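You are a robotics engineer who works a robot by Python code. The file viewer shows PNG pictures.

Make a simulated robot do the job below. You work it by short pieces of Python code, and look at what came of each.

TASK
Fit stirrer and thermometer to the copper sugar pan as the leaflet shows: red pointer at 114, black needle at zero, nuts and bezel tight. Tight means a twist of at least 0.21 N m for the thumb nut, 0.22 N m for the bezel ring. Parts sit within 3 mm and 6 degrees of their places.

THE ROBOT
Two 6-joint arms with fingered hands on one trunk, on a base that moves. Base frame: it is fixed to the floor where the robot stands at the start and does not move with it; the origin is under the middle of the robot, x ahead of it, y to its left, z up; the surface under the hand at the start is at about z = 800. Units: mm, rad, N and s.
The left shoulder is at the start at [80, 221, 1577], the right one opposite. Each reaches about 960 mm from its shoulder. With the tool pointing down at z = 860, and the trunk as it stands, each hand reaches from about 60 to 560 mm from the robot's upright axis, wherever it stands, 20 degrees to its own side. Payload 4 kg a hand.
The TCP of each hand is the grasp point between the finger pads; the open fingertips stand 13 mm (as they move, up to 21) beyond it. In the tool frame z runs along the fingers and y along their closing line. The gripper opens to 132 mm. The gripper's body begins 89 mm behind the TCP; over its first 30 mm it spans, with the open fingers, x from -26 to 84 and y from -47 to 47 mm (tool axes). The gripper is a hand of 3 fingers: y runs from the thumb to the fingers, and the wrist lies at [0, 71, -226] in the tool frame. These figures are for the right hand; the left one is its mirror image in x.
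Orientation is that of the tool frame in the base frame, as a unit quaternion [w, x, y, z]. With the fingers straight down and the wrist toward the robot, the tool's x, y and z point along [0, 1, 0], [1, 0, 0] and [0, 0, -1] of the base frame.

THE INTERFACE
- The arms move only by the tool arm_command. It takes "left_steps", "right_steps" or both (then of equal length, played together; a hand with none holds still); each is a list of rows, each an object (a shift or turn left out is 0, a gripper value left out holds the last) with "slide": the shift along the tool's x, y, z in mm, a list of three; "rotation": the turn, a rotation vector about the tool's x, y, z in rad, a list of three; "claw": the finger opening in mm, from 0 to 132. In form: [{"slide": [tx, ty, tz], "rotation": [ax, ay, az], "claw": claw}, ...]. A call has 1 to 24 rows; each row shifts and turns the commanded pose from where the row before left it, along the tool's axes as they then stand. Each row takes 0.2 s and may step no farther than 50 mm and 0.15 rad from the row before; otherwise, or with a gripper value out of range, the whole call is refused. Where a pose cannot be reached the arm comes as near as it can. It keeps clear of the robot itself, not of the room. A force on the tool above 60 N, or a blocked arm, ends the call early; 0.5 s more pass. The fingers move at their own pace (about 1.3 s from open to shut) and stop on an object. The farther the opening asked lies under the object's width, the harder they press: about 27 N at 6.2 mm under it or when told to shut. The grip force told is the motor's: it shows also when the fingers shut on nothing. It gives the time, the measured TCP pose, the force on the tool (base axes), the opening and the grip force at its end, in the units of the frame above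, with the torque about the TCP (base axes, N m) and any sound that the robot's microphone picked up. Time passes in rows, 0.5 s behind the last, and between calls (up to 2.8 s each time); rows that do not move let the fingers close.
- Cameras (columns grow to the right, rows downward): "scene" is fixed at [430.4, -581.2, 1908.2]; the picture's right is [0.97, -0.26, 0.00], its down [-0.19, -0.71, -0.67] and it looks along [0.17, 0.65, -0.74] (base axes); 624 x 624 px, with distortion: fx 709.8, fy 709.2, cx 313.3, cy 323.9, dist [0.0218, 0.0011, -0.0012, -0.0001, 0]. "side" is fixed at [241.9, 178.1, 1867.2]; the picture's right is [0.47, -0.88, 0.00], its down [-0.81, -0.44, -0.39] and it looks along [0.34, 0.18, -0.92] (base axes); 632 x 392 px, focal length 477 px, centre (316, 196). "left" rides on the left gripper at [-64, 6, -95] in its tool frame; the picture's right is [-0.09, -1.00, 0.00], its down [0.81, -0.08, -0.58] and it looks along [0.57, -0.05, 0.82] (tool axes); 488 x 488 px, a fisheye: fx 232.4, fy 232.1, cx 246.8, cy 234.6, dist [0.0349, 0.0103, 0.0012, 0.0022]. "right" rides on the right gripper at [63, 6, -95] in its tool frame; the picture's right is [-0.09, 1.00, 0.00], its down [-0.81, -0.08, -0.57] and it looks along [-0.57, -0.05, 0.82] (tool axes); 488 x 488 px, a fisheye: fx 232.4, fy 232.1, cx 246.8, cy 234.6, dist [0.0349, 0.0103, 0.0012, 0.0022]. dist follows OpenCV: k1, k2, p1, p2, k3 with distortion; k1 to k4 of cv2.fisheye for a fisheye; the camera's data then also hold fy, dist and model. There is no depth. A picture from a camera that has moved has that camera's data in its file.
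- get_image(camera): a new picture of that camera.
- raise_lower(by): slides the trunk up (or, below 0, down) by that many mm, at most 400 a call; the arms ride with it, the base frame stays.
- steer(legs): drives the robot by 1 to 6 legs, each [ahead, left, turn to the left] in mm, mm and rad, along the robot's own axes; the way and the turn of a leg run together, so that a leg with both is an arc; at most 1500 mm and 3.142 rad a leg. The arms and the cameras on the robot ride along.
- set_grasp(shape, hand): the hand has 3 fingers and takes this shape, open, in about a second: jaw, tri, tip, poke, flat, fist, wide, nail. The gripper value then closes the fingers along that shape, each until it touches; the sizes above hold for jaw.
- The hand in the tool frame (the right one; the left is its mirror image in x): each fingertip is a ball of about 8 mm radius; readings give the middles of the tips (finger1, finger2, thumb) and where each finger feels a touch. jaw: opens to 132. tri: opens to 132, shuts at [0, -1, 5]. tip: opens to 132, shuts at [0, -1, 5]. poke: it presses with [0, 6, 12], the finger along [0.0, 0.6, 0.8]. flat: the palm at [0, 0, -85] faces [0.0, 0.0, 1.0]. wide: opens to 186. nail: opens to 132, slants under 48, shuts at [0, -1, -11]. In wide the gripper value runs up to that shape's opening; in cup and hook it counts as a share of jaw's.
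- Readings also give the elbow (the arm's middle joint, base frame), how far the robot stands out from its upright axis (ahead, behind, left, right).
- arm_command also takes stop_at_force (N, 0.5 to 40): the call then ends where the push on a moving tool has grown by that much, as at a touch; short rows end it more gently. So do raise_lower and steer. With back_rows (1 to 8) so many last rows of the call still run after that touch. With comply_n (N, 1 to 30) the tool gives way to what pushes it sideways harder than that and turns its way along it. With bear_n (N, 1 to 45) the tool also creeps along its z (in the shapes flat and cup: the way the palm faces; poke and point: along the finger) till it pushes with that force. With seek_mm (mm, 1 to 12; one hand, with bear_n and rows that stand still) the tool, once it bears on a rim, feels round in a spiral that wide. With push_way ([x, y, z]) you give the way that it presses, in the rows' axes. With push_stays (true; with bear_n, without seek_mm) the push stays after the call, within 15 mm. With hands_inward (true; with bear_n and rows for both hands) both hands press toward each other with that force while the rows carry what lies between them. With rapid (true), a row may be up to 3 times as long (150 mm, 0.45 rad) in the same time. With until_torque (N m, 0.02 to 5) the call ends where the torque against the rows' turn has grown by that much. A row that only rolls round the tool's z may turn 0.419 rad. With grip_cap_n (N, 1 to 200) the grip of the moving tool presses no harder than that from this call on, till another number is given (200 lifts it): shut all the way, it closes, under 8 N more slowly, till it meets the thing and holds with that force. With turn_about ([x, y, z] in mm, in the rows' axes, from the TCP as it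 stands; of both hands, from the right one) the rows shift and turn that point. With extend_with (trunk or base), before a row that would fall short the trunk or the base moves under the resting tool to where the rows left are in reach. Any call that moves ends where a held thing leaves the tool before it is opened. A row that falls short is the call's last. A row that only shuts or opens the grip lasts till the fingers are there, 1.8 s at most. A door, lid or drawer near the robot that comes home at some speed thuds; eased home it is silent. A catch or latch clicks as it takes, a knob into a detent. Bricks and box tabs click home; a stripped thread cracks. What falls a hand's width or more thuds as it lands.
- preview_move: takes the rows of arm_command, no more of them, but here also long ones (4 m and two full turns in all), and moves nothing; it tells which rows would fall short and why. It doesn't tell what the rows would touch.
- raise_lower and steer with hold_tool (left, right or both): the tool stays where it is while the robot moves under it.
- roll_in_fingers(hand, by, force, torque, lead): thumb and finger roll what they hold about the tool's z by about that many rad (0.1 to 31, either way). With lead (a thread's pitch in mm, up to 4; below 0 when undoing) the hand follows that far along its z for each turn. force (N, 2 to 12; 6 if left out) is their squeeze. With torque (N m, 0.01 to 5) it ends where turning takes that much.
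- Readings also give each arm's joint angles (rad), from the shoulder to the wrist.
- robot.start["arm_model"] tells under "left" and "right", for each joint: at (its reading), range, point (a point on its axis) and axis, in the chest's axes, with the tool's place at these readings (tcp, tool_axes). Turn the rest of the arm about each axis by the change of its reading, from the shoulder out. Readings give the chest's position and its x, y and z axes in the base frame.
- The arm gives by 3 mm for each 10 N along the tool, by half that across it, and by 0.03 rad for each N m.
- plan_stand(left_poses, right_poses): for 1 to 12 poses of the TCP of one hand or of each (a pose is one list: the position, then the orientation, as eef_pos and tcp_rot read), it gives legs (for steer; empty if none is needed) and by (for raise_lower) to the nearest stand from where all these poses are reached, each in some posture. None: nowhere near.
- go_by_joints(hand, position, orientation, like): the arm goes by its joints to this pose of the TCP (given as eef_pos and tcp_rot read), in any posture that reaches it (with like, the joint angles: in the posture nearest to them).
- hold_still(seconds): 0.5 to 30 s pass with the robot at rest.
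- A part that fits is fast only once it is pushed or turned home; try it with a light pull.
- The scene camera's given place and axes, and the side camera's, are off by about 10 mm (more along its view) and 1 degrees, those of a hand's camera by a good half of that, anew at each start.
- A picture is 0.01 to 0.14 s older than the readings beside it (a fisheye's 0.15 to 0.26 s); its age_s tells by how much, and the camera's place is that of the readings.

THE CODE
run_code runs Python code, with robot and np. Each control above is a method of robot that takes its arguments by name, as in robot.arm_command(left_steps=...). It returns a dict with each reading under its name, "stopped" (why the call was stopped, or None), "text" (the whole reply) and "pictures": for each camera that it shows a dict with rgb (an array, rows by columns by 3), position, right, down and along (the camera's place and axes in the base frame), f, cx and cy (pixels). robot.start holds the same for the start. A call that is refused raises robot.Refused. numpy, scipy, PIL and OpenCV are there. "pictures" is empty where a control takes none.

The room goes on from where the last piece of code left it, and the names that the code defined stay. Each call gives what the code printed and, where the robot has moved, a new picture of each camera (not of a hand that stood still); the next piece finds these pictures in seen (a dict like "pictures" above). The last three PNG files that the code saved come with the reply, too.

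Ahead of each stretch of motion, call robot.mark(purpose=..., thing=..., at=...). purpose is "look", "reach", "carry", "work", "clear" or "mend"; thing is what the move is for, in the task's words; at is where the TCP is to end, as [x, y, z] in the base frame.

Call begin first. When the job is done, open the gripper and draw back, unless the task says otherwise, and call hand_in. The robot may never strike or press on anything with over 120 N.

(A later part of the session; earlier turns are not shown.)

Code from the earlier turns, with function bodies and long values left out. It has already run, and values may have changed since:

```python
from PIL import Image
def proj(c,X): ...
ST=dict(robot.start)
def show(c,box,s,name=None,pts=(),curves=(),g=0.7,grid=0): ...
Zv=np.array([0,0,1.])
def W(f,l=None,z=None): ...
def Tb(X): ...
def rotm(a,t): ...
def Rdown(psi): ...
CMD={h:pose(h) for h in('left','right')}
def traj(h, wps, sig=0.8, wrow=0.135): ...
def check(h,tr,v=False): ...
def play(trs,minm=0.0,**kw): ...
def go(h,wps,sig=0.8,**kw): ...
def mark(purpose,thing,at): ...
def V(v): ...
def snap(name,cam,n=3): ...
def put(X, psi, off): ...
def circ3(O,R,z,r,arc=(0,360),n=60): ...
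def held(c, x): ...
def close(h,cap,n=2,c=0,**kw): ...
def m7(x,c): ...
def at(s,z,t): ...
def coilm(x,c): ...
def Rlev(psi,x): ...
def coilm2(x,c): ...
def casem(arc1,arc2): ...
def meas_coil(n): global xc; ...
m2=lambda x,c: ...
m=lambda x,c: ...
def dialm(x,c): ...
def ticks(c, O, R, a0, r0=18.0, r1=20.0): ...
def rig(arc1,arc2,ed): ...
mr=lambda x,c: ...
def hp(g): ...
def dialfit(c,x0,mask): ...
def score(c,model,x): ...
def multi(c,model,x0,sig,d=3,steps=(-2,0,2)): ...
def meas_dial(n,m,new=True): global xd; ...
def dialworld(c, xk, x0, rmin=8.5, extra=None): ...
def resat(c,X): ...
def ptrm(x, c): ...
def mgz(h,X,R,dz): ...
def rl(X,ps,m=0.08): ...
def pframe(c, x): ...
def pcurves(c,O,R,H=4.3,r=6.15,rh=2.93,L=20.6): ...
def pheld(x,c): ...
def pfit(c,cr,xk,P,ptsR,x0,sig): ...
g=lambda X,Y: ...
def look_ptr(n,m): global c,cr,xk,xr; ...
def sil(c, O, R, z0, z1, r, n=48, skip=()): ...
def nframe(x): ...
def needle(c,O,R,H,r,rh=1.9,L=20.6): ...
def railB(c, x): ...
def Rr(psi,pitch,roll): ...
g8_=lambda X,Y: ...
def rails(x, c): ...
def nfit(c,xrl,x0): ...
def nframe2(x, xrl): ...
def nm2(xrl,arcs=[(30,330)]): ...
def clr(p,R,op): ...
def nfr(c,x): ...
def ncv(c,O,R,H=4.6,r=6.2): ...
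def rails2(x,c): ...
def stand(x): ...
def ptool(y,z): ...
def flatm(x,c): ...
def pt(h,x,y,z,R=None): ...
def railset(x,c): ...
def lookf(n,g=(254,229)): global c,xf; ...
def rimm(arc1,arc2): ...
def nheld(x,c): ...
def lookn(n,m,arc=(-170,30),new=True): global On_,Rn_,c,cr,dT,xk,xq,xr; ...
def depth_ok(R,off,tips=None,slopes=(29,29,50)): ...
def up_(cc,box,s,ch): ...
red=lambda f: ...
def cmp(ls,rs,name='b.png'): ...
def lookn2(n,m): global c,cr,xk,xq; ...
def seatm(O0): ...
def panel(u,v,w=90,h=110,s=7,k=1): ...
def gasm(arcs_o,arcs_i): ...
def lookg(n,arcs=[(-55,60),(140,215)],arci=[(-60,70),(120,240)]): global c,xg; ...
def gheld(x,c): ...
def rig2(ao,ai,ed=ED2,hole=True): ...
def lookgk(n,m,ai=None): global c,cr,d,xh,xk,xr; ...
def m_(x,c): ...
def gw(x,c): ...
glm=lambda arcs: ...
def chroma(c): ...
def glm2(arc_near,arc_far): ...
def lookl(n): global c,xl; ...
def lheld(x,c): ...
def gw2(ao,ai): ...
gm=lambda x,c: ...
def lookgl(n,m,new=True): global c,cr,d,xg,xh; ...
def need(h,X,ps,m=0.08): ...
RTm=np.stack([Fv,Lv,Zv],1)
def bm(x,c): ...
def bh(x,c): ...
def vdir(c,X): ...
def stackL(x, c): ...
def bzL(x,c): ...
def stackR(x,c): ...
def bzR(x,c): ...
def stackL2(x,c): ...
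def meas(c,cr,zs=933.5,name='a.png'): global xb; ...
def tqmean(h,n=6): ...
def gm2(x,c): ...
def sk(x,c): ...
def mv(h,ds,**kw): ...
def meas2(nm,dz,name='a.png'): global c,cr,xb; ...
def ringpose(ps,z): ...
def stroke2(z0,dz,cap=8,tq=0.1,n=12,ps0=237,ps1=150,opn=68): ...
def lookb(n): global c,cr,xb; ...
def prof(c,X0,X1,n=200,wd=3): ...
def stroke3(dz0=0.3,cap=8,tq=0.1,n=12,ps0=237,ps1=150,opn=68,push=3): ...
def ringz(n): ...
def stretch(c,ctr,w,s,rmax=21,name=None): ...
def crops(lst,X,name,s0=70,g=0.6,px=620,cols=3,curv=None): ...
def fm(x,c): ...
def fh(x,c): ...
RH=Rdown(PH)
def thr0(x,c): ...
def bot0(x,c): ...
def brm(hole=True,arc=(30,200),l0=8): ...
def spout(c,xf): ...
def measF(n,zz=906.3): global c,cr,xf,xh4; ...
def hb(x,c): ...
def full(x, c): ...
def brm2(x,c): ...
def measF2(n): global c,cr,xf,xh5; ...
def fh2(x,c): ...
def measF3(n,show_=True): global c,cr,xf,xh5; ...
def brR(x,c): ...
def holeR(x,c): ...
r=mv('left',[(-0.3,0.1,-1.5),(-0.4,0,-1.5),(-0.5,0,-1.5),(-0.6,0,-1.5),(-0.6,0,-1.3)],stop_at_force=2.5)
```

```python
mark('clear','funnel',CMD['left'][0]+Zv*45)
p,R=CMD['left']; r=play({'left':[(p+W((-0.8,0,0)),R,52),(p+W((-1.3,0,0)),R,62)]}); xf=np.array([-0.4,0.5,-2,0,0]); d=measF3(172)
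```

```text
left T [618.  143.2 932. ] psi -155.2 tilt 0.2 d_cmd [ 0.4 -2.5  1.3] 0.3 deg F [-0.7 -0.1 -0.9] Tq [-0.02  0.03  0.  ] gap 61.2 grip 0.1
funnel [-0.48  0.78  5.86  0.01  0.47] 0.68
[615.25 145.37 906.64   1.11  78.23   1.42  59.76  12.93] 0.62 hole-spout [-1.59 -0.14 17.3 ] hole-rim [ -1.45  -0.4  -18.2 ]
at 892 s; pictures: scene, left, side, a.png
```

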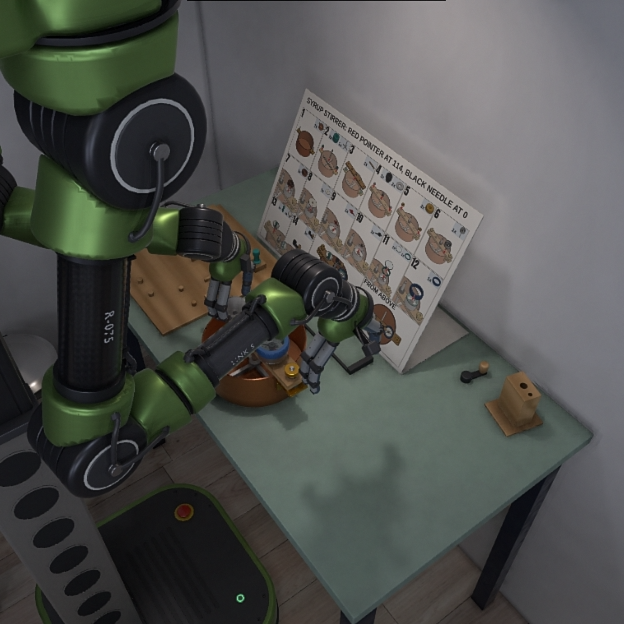

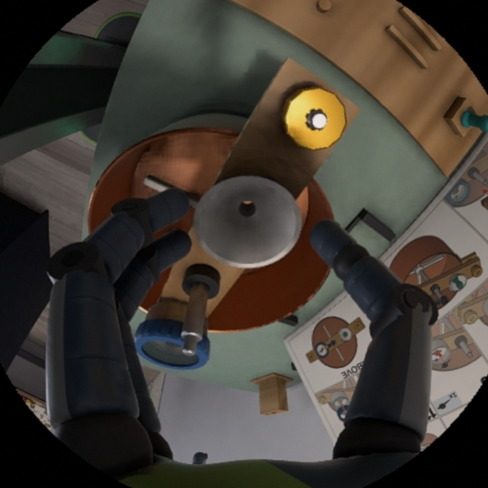

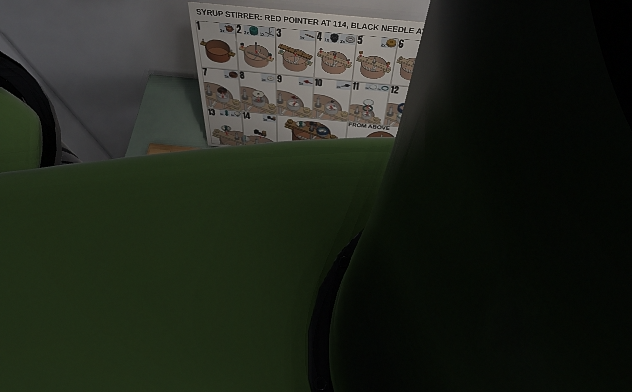

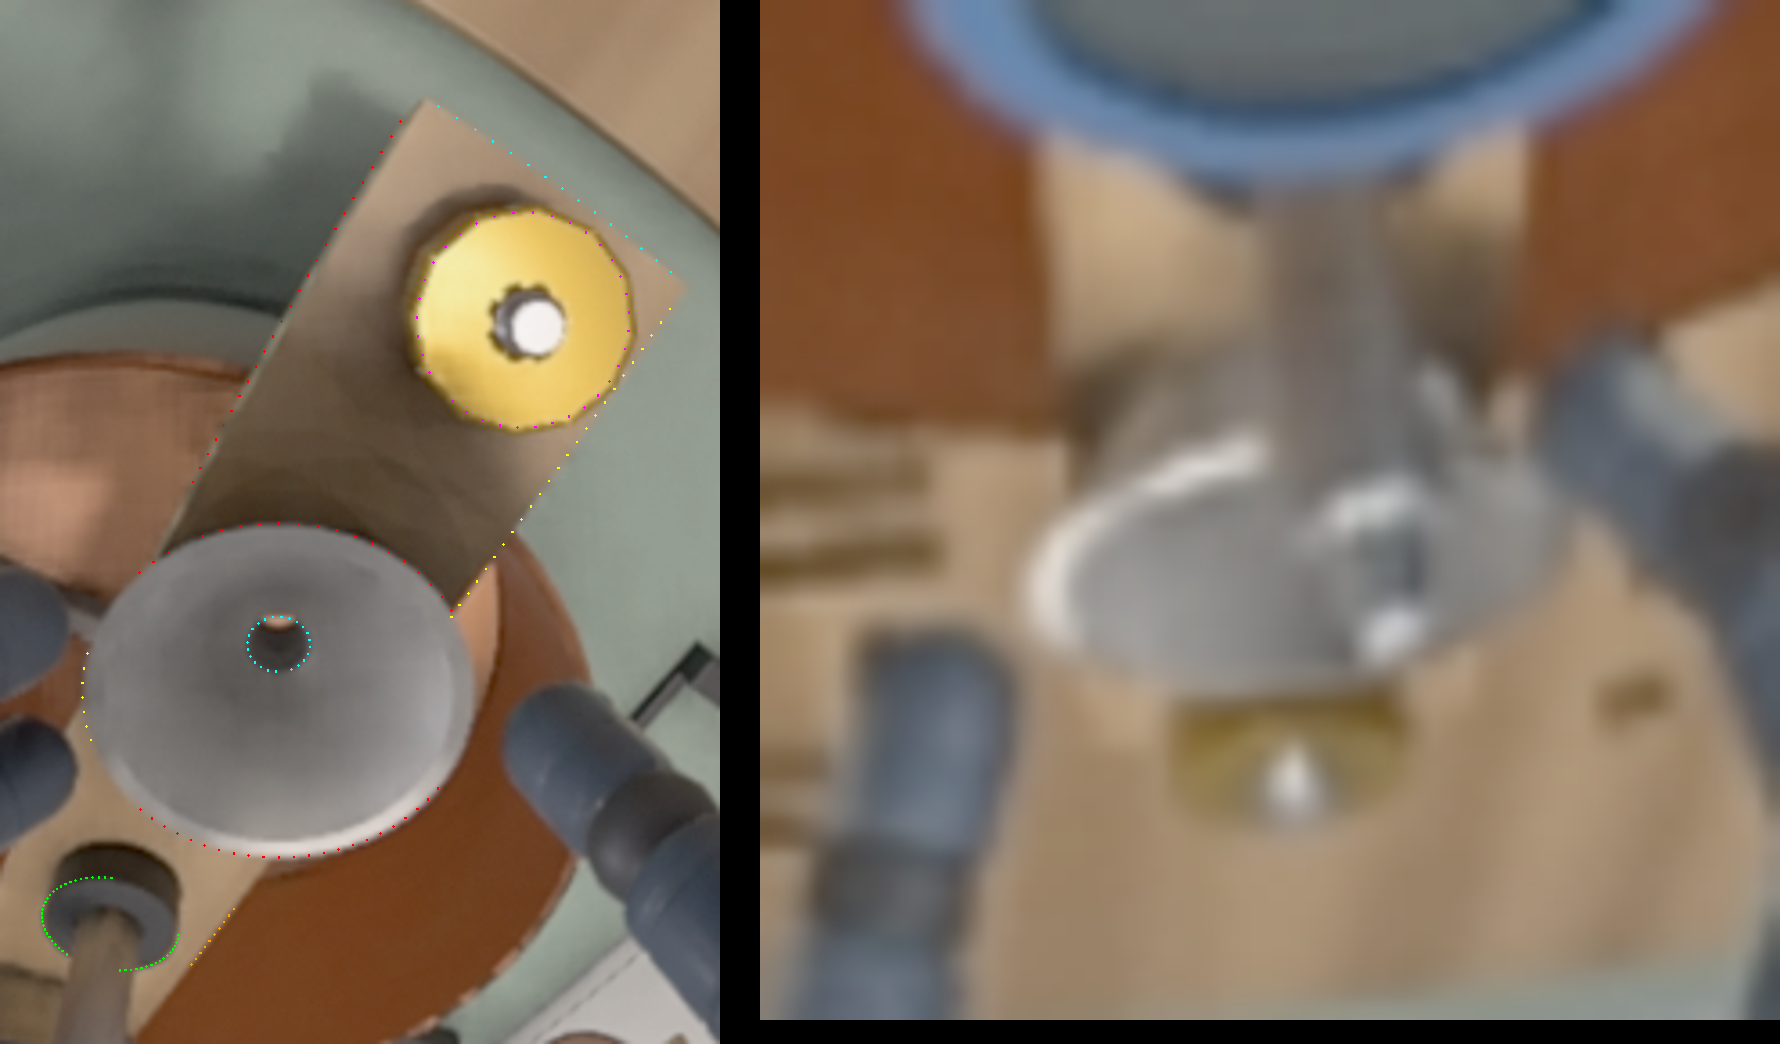

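```python
crops(['L21','L22','L33','L34','L81','L171'],(776,313.5,842),'a.png',s0=52)
c_=V('L140'); show(c_,(225,345,315,445),10,g=0.7).rotate(180).save('b.png')
```

```text
at 892 s; pictures: a.png, b.png
```

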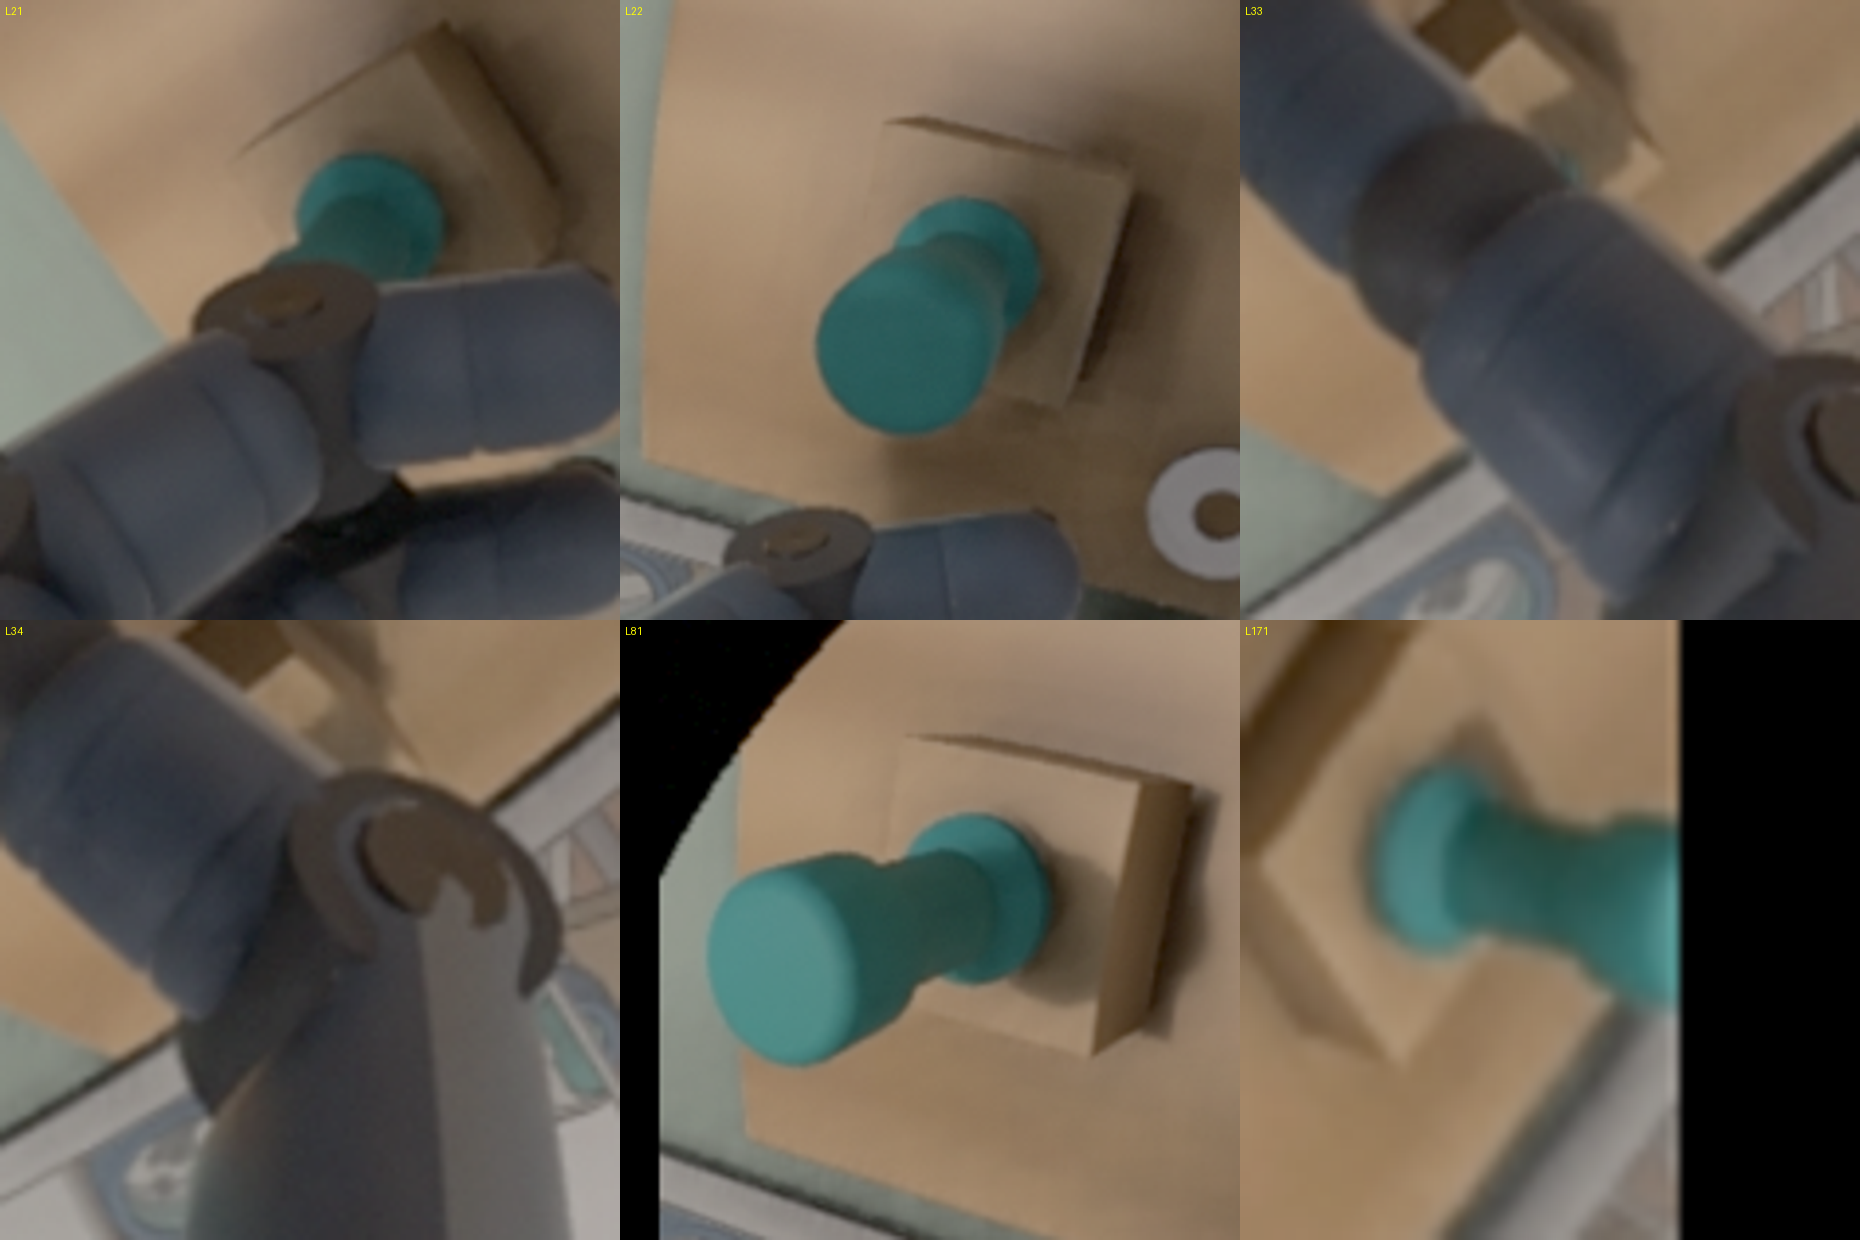

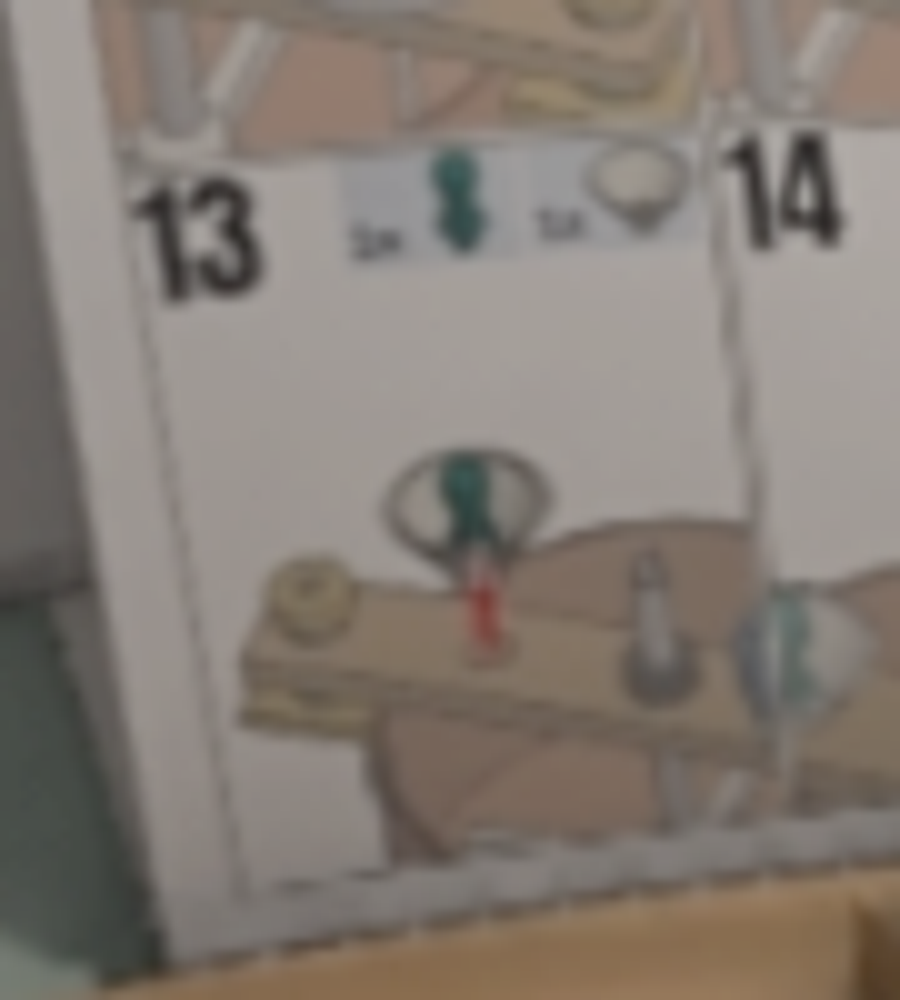

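```python
PP=228; RP=Rdown(PP); OP=np.array([0,2.2,0])
mark('reach','plug',W((775.8,313.5,856)))
p0=Tb(CMD['left'][0]); pP,_=put((775.5,315,882),RP,OP)
wps=[(W((p0[0],p0[1],958)),RH,10,62),(W((645,175,968)),Rdown(210),22,52),(W((735,275,935)),Rdown(223),30,36),(pP+Zv*16,RP,20,28),(pP,RP,9,28)]
tr=traj('left',wps); print(len(tr),check('left',tr)); r=play({'left':tr})
c=snap('L173','left'); show(c,(130,110,370,310),7,'a.png',g=0.6,grid=20)
```

```text
17 0.6278599866808361
left T [778.7 312.1 882.1] psi -132.4 tilt 0.3 d_cmd [ 1.8 -4.5  0.1] 0.5 deg F [-0.4 -0.6  0.6] Tq [0.02 0.01 0.  ] gap 29.4 grip 0.0
at 896 s; pictures: scene, left, side, a.png
```

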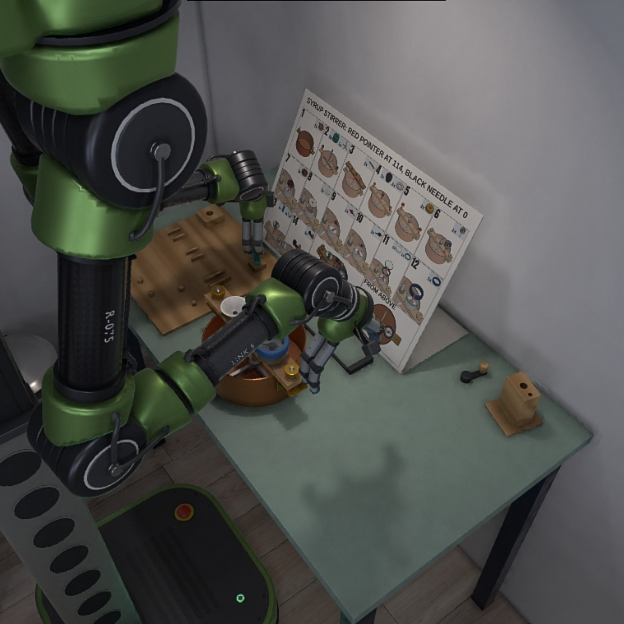

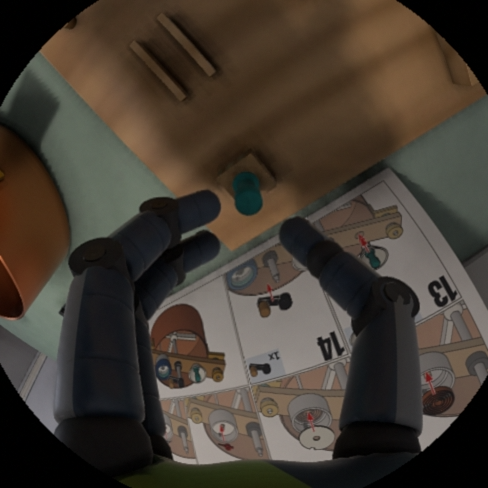

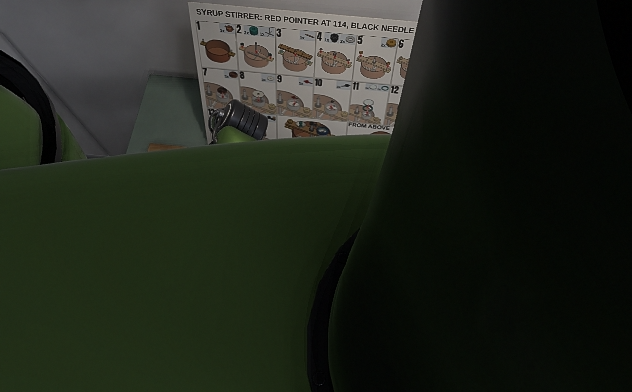

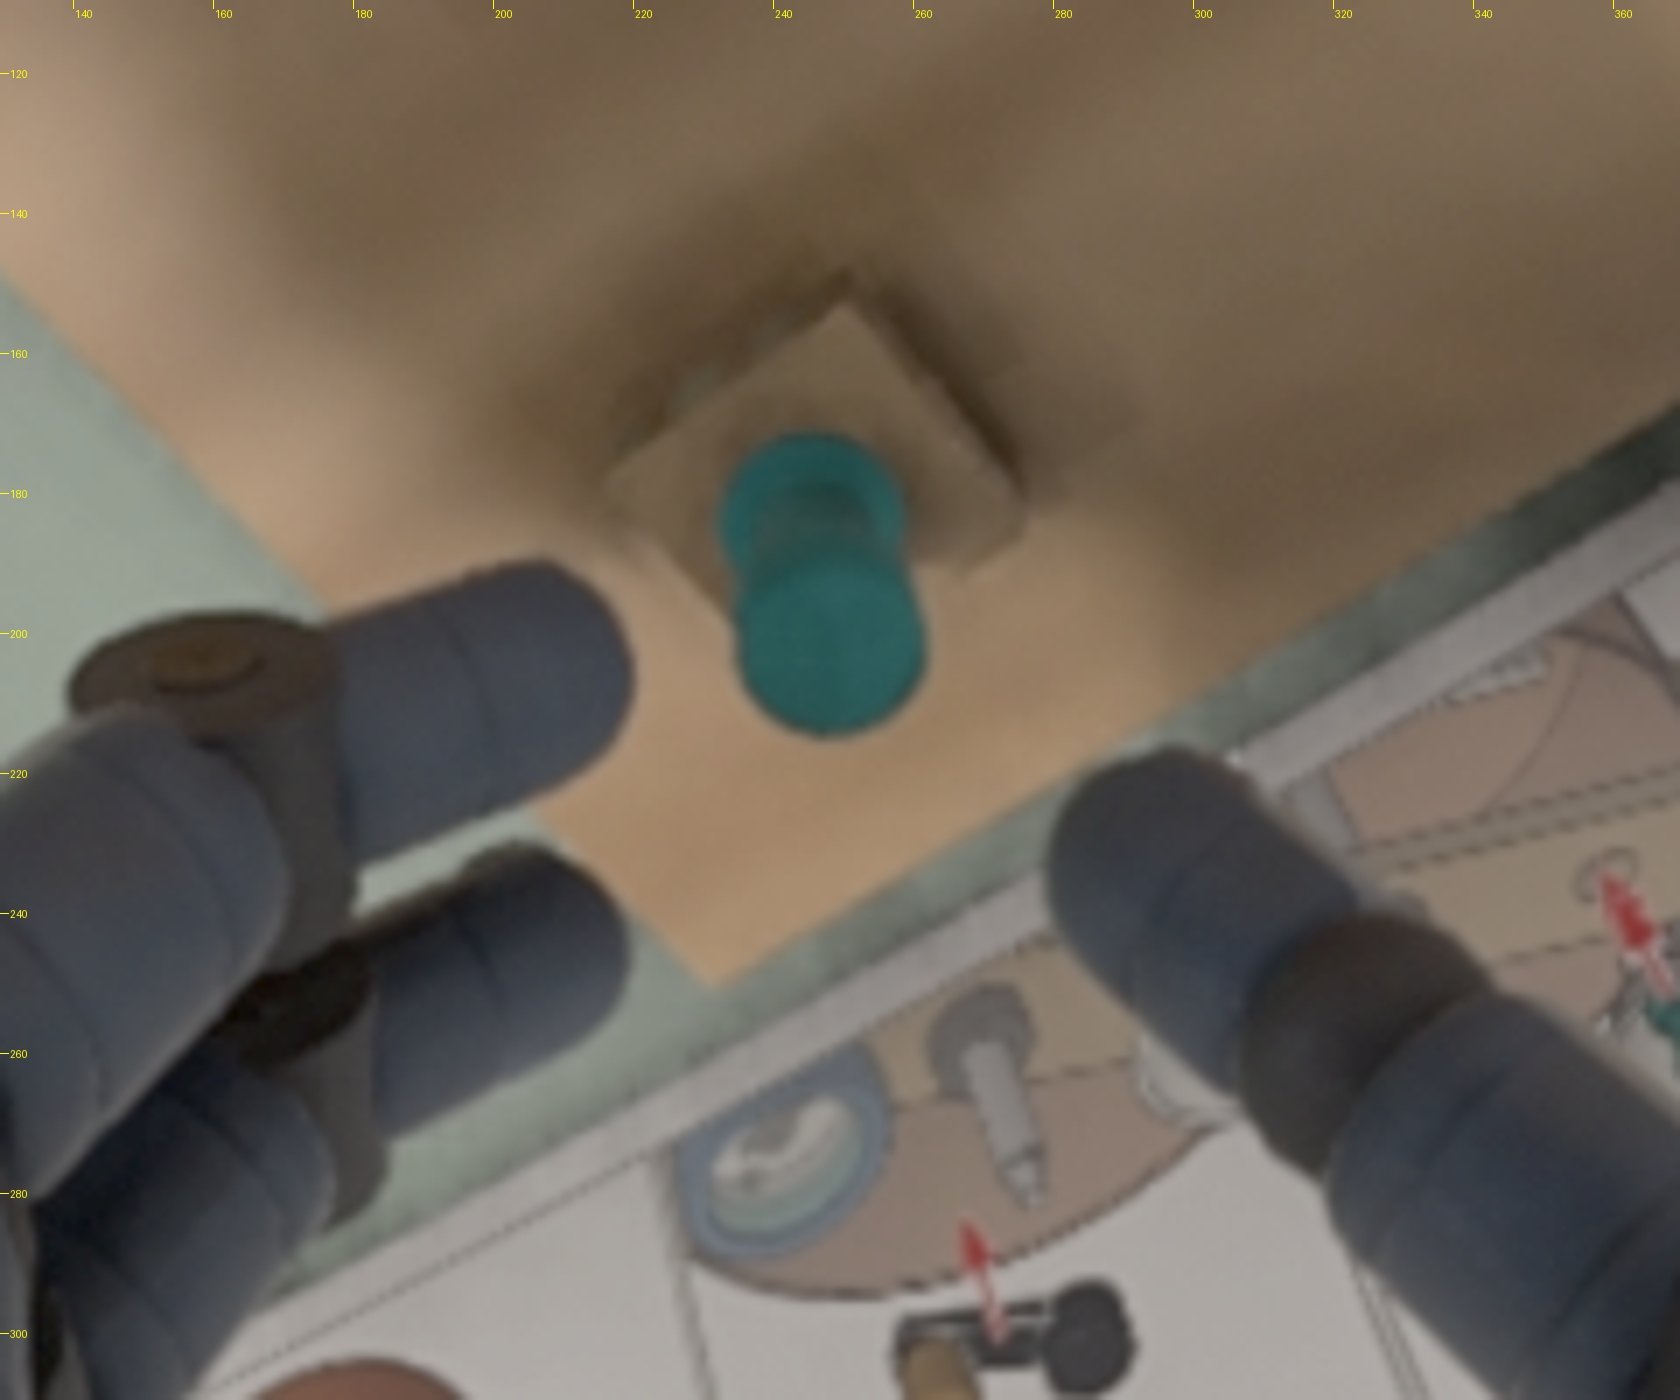

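```python
def topm(x,c):
    O=W(x[:3]); a_=vdir(c,O); return [circ3(O,RTm,0,x[3],(a_-85,a_+85),48)]
def flm(x,c):
    O=W(x[:3]); a_=vdir(c,O); return [circ3(O,RTm,0,x[3],(a_+180-95,a_+180+95),48)]
for nm,model,z0,rs in (('top',topm,857,(7.5,8.5)),('collar',flm,826,(8.5,9.5))):
    res={}
    for n in ('L7','L22','L25','L23','L78','L81','L79','L173'):
        c_=V(n); out=[]
        for r_ in rs:
            s,x,sd,cv=multi(c_,model,[775.8,313.5+(3 if n=='L173' else 0),z0,r_],[5,5,8,.001],d=6,steps=(-2,0,2)); out.append(x[:3])
        print(nm,n,out[0].round(1),out[1].round(1),round(s,2)); res[n]=out
```

```text
top L7 [772.4 315.  861.4] [776.2 313.1 851.7] 0.77
top L22 [774.9 315.1 858.7] [778.7 312.6 849.6] 0.92
top L25 [776.4 315.3 861.4] [780.7 312.5 852.6] 0.83
top L23 [775.4 315.6 858.9] [779.1 313.3 853.7] 0.71
top L78 [775.5 312.5 855. ] [778.  305.4 847.2] 0.87
top L81 [775.9 311.2 860.6] [779.1 303.8 853.1] 0.86
top L79 [777.8 320.5 851.6] [777.3 313.3 848.4] 0.29
top L173 [774.2 318.6 855.8] [778.6 315.4 844.6] 0.77
collar L7 [773.1 314.7 832.8] [776.7 312.8 820.7] 0.79
collar L22 [773.8 313.8 831.3] [777.  311.6 820.7] 0.81
collar L25 [775.  314.3 835.7] [778.2 312.1 826. ] 0.79
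collar L23 [774.  314.6 832. ] [777.3 312.4 824. ] 0.77
collar L78 [774.  314.5 829. ] [776.2 307.8 818.8] 0.78
collar L81 [774.  313.2 834.3] [776.6 306.9 825.1] 0.75
collar L79 [775.4 313.3 830. ] [777.6 306.9 822.1] 0.57
collar L173 [772.2 318.2 830.4] [777.1 314.4 815.9] 0.83
at 896 s; pictures: none, as the robot has not moved
```

```python
RP2=RP@rotm(np.array([1.,0,0]),np.radians(-3.0)); OP=np.array([-0.2,2.5,4.6])
p2,_=put((772.6,319.3,854),RP2,OP); p1=p2-RP2[:,2]*14
r=go('left',[(p1,RP2,6,26),(p2,RP2,4,24)],sig=0.5,stop_at_force=3)
def plm(x,c):   # head top centre in the tool frame, tilt
    O,R=held(c,x); return [circ3(O,R,0,7.2,(-80,80),48),circ3(O,R,27.5,8.3,(95,265),48)]
c=snap('L174','left'); s,xp,sd,cv=multi(c,plm,[-0.2,2.5,-1.4,0,0],[3,3,3,4,4],d=4,steps=(-1.5,0,1.5)); print(xp.round(2),sd.round(2),round(s,2))
show(c,(170,160,330,290),10,'a.png',g=0.55,curves=cv[0])
```

```text
left T [776.3 318.8 857.9] psi -132.4 tilt 2.9 d_cmd [ 1.7 -2.4 -0.6] 0.4 deg F [ 0.1 -0.8 -0.2] Tq [-0.02  0.02 -0.02] gap 23.3 grip 0.1
[-1.    1.93 -2.92 -0.56 -0.13] [1.28 0.13 1.39 0.32 1.6 ] 0.85
at 898 s; pictures: scene, left, side, a.png
```

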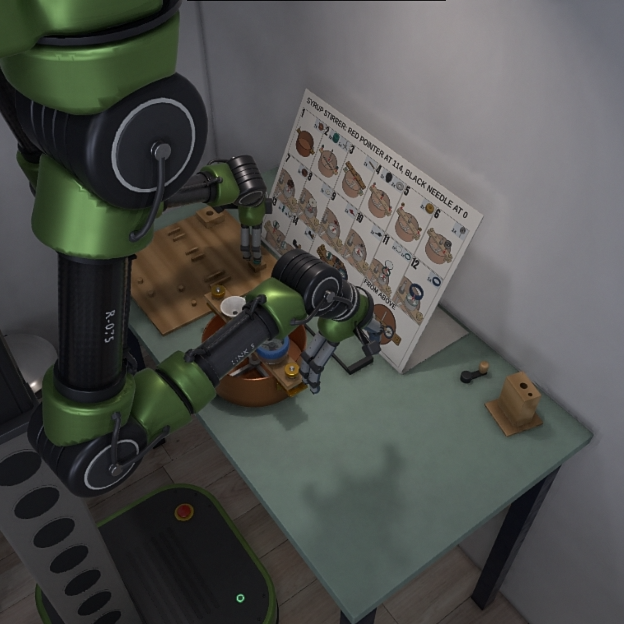

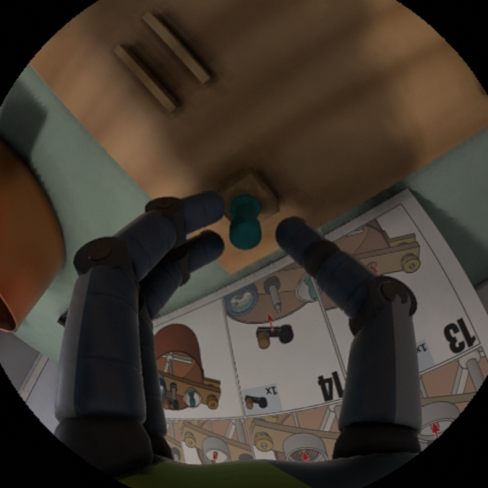

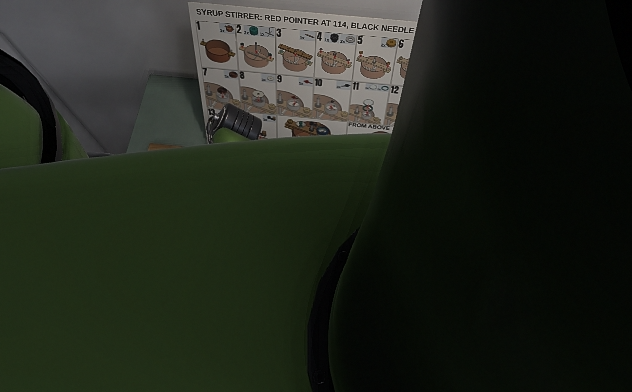

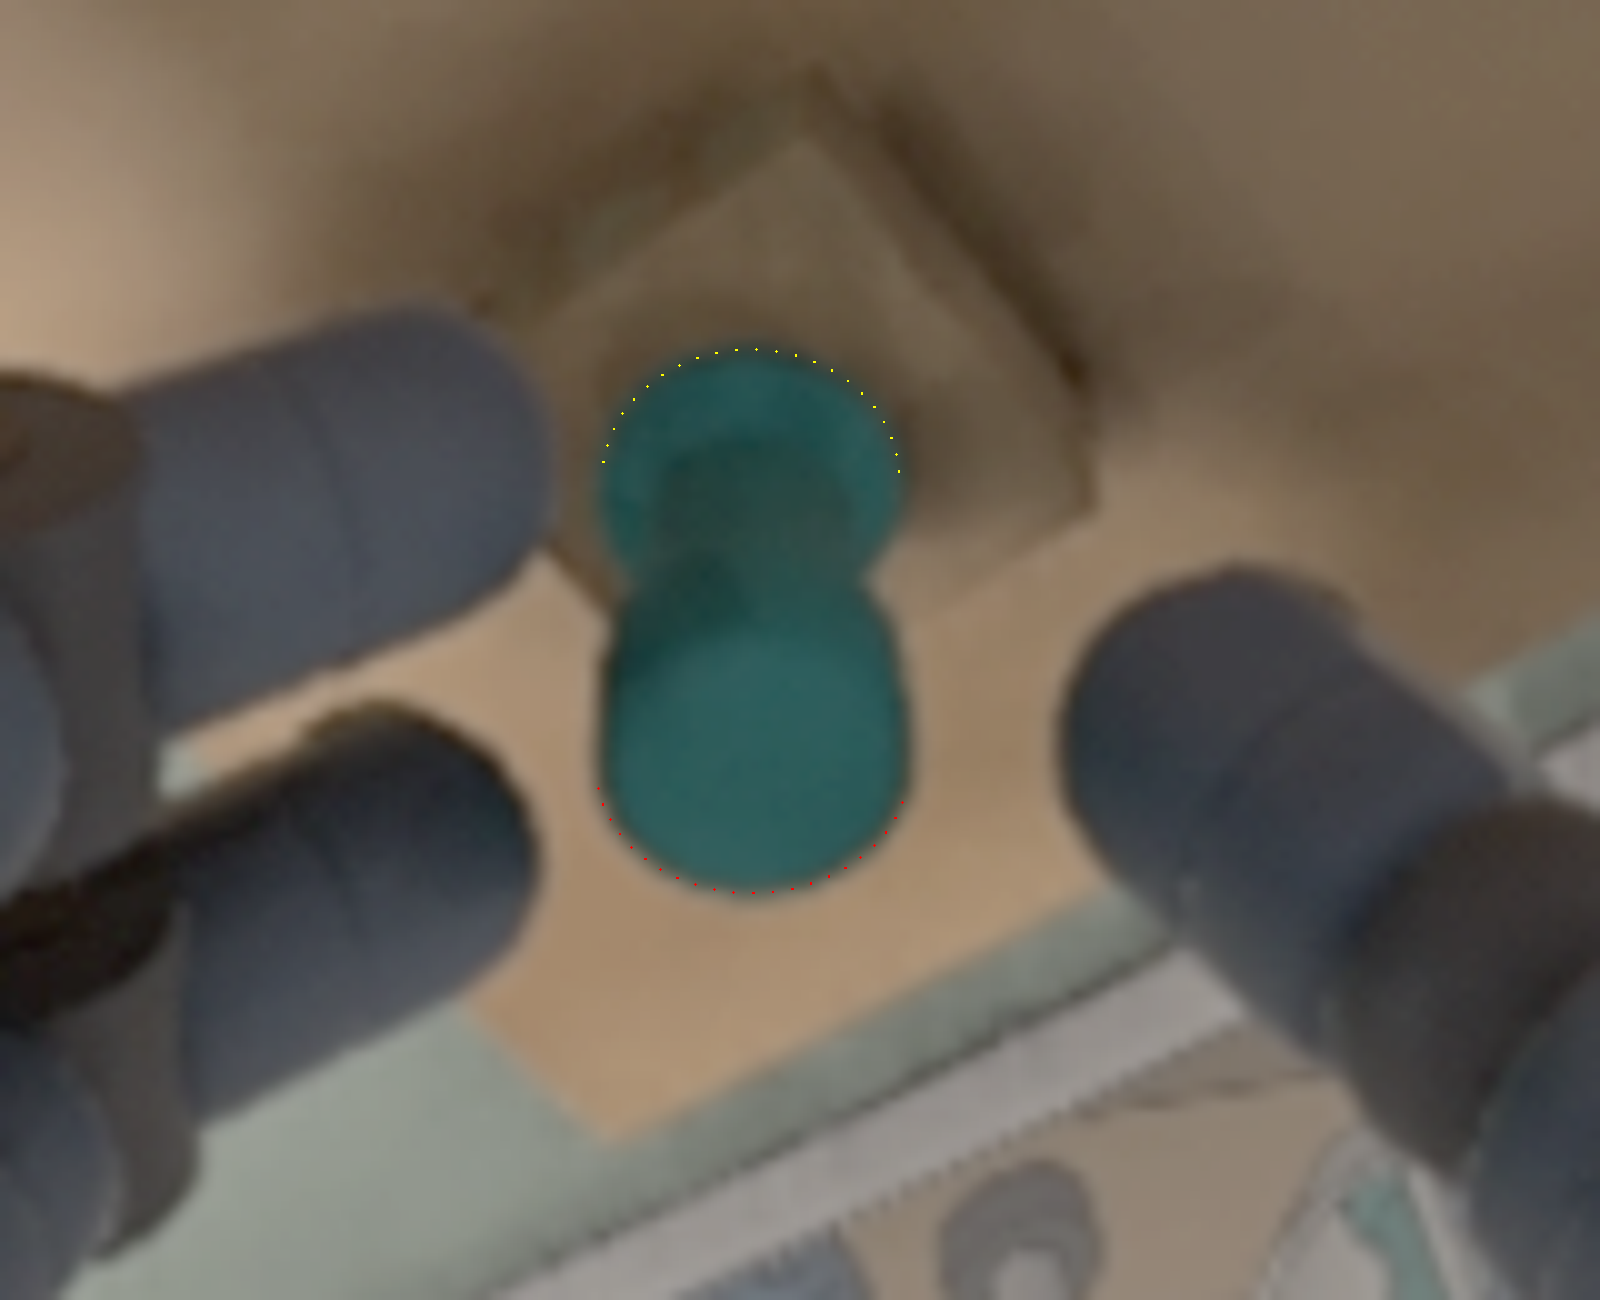

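```python
p,R=CMD['left']; r=play({'left':[(p+R@np.array([-0.4,-0.4,-1.2]),R,24)]})
r=close('left',5,2)
c=snap('L175','left'); s,xp,sd,cv=multi(c,plm,[-0.2,2.5,-1.4,0,0],[1,3,3,4,4],d=4,steps=(-1.5,0,1.5)); print(xp.round(2),sd.round(2),round(s,2))
show(c,(170,160,330,290),10,'a.png',g=0.55,curves=cv[0])
```

```text
left T [775.4 318.4 859.6] psi -132.4 tilt 2.9 d_cmd [ 0.8 -3.4 -0. ] 0.4 deg F [ 0.2  0.  -0.3] Tq [-0.03  0.01  0.03] gap 23.3 grip 0.0
left T [774.9 318.2 859.4] psi -132.4 tilt 2.9 d_cmd [ 0.3 -3.6 -0.2] 0.4 deg F [-0.2 -0.2  0.3] Tq [-0.02  0.01  0.  ] gap 7.1 grip 3.0
[[-12.4, 7.5, 5.2], [11.4, 11.8, 6.3], [0.6, -13.2, 4.0]] [[-5.2, 4.9, 5.5], [8.0, 6.6, 6.3], [1.2, -6.1, 4.0]]
[ -0.89   0.81  -2.71 -11.27  -3.08] [0.85 0.14 0.93 0.49 1.17] 0.59
at 900 s; pictures: scene, left, side, a.png
```

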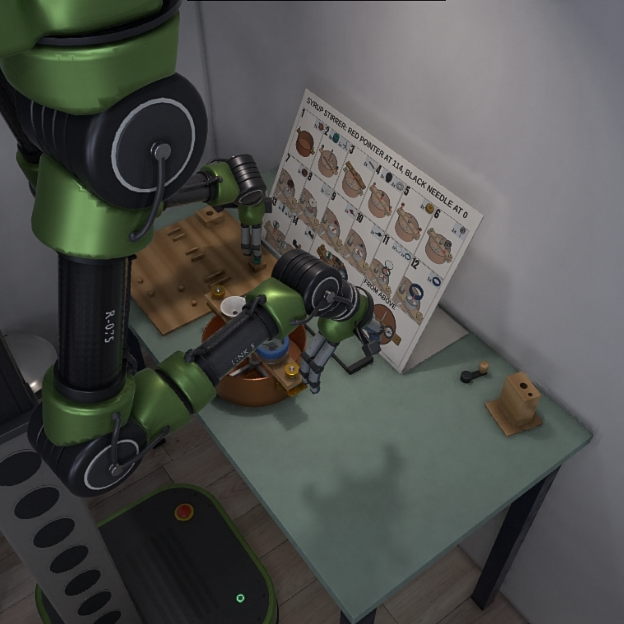

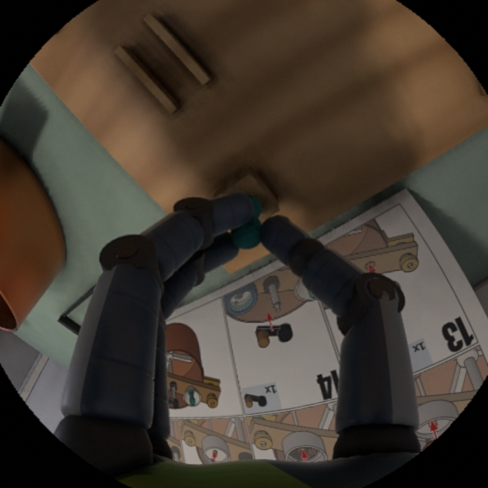

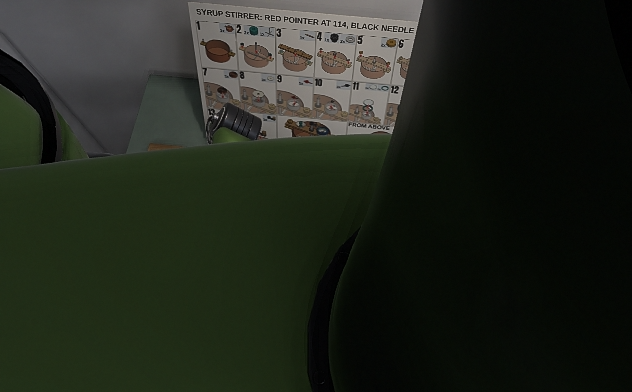

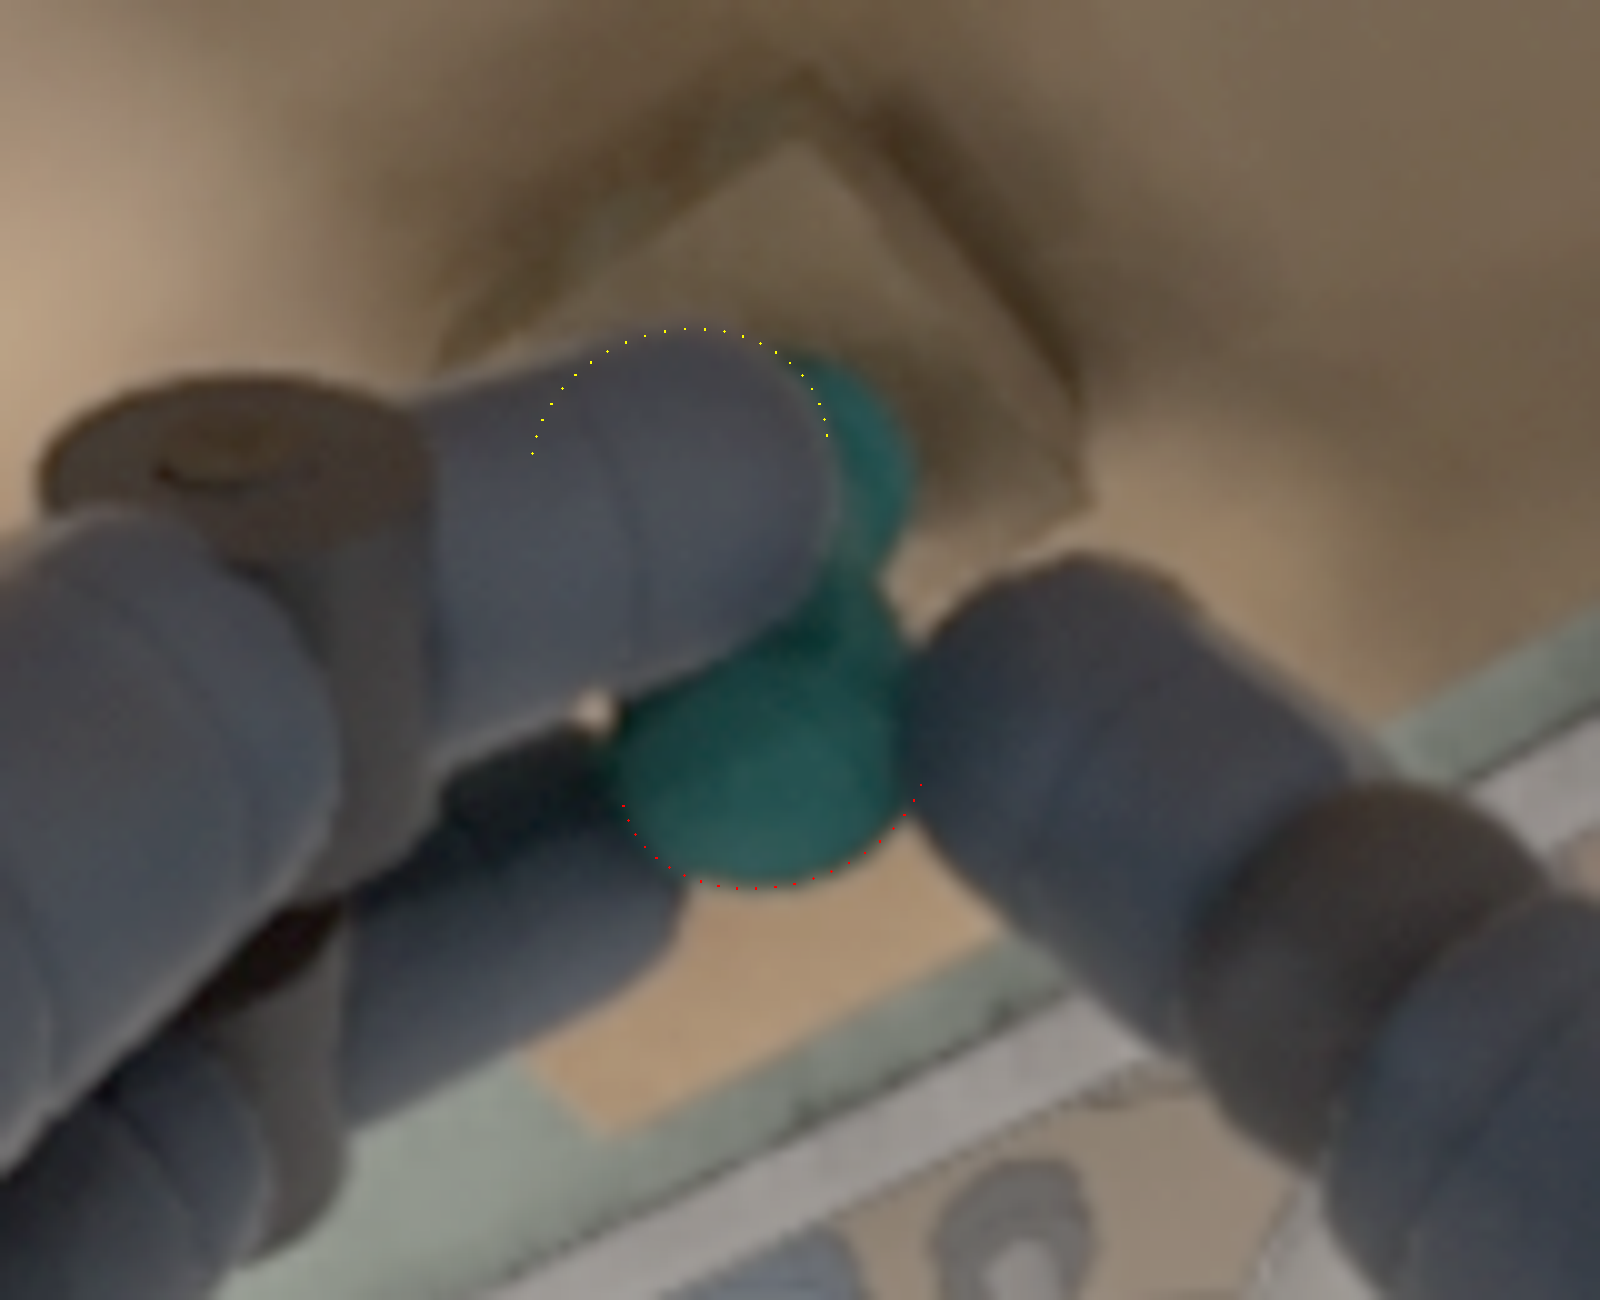

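```python
mark('carry','plug',W((616.6,142,944)))
p,R=CMD['left']; tr=[(p,R,0)]+[(p-R[:,2]*d_,R,0) for d_ in (2,6,12,18,23,25)]
r=play({'left':tr}); print(ST['left_fingertips'],r.get('left_touch'))
c=snap('L176','left'); show(c,(170,160,330,290),10,'a.png',g=0.55)
cs=snap('S_c','scene'); u,v=proj(cs,W((776,315,860))[None])[0]; i1=show(cs,(u-25,v-25,u+25,v+25),16,g=0.6)
cr=snap('R75','right'); u,v=proj(cr,W((776,315,860))[None])[0]; i2=show(cr,(u-25,v-25,u+25,v+25),16,g=0.6)
im=Image.new('RGB',(1600,800)); im.paste(i1,(0,0)); im.paste(i2,(800,0)); im.save('b.png')
```

```text
left T [777.7 319.7 884.2] psi -132.4 tilt 2.9 d_cmd [ 2.2 -3.  -0.4] 0.4 deg F [-0.8  0.2 -0.8] Tq [ 0.01 -0.02  0.04] gap 6.3 grip 3.2
[[-12.4, 7.5, 5.2], [11.4, 11.8, 6.3], [0.6, -13.2, 4.0]] [[-4.8, 5.7, 5.1], [8.0, 7.1, 6.6], [1.2, -6.1, 3.8]]
at 902 s; pictures: scene, left, side, a.png, b.png
```

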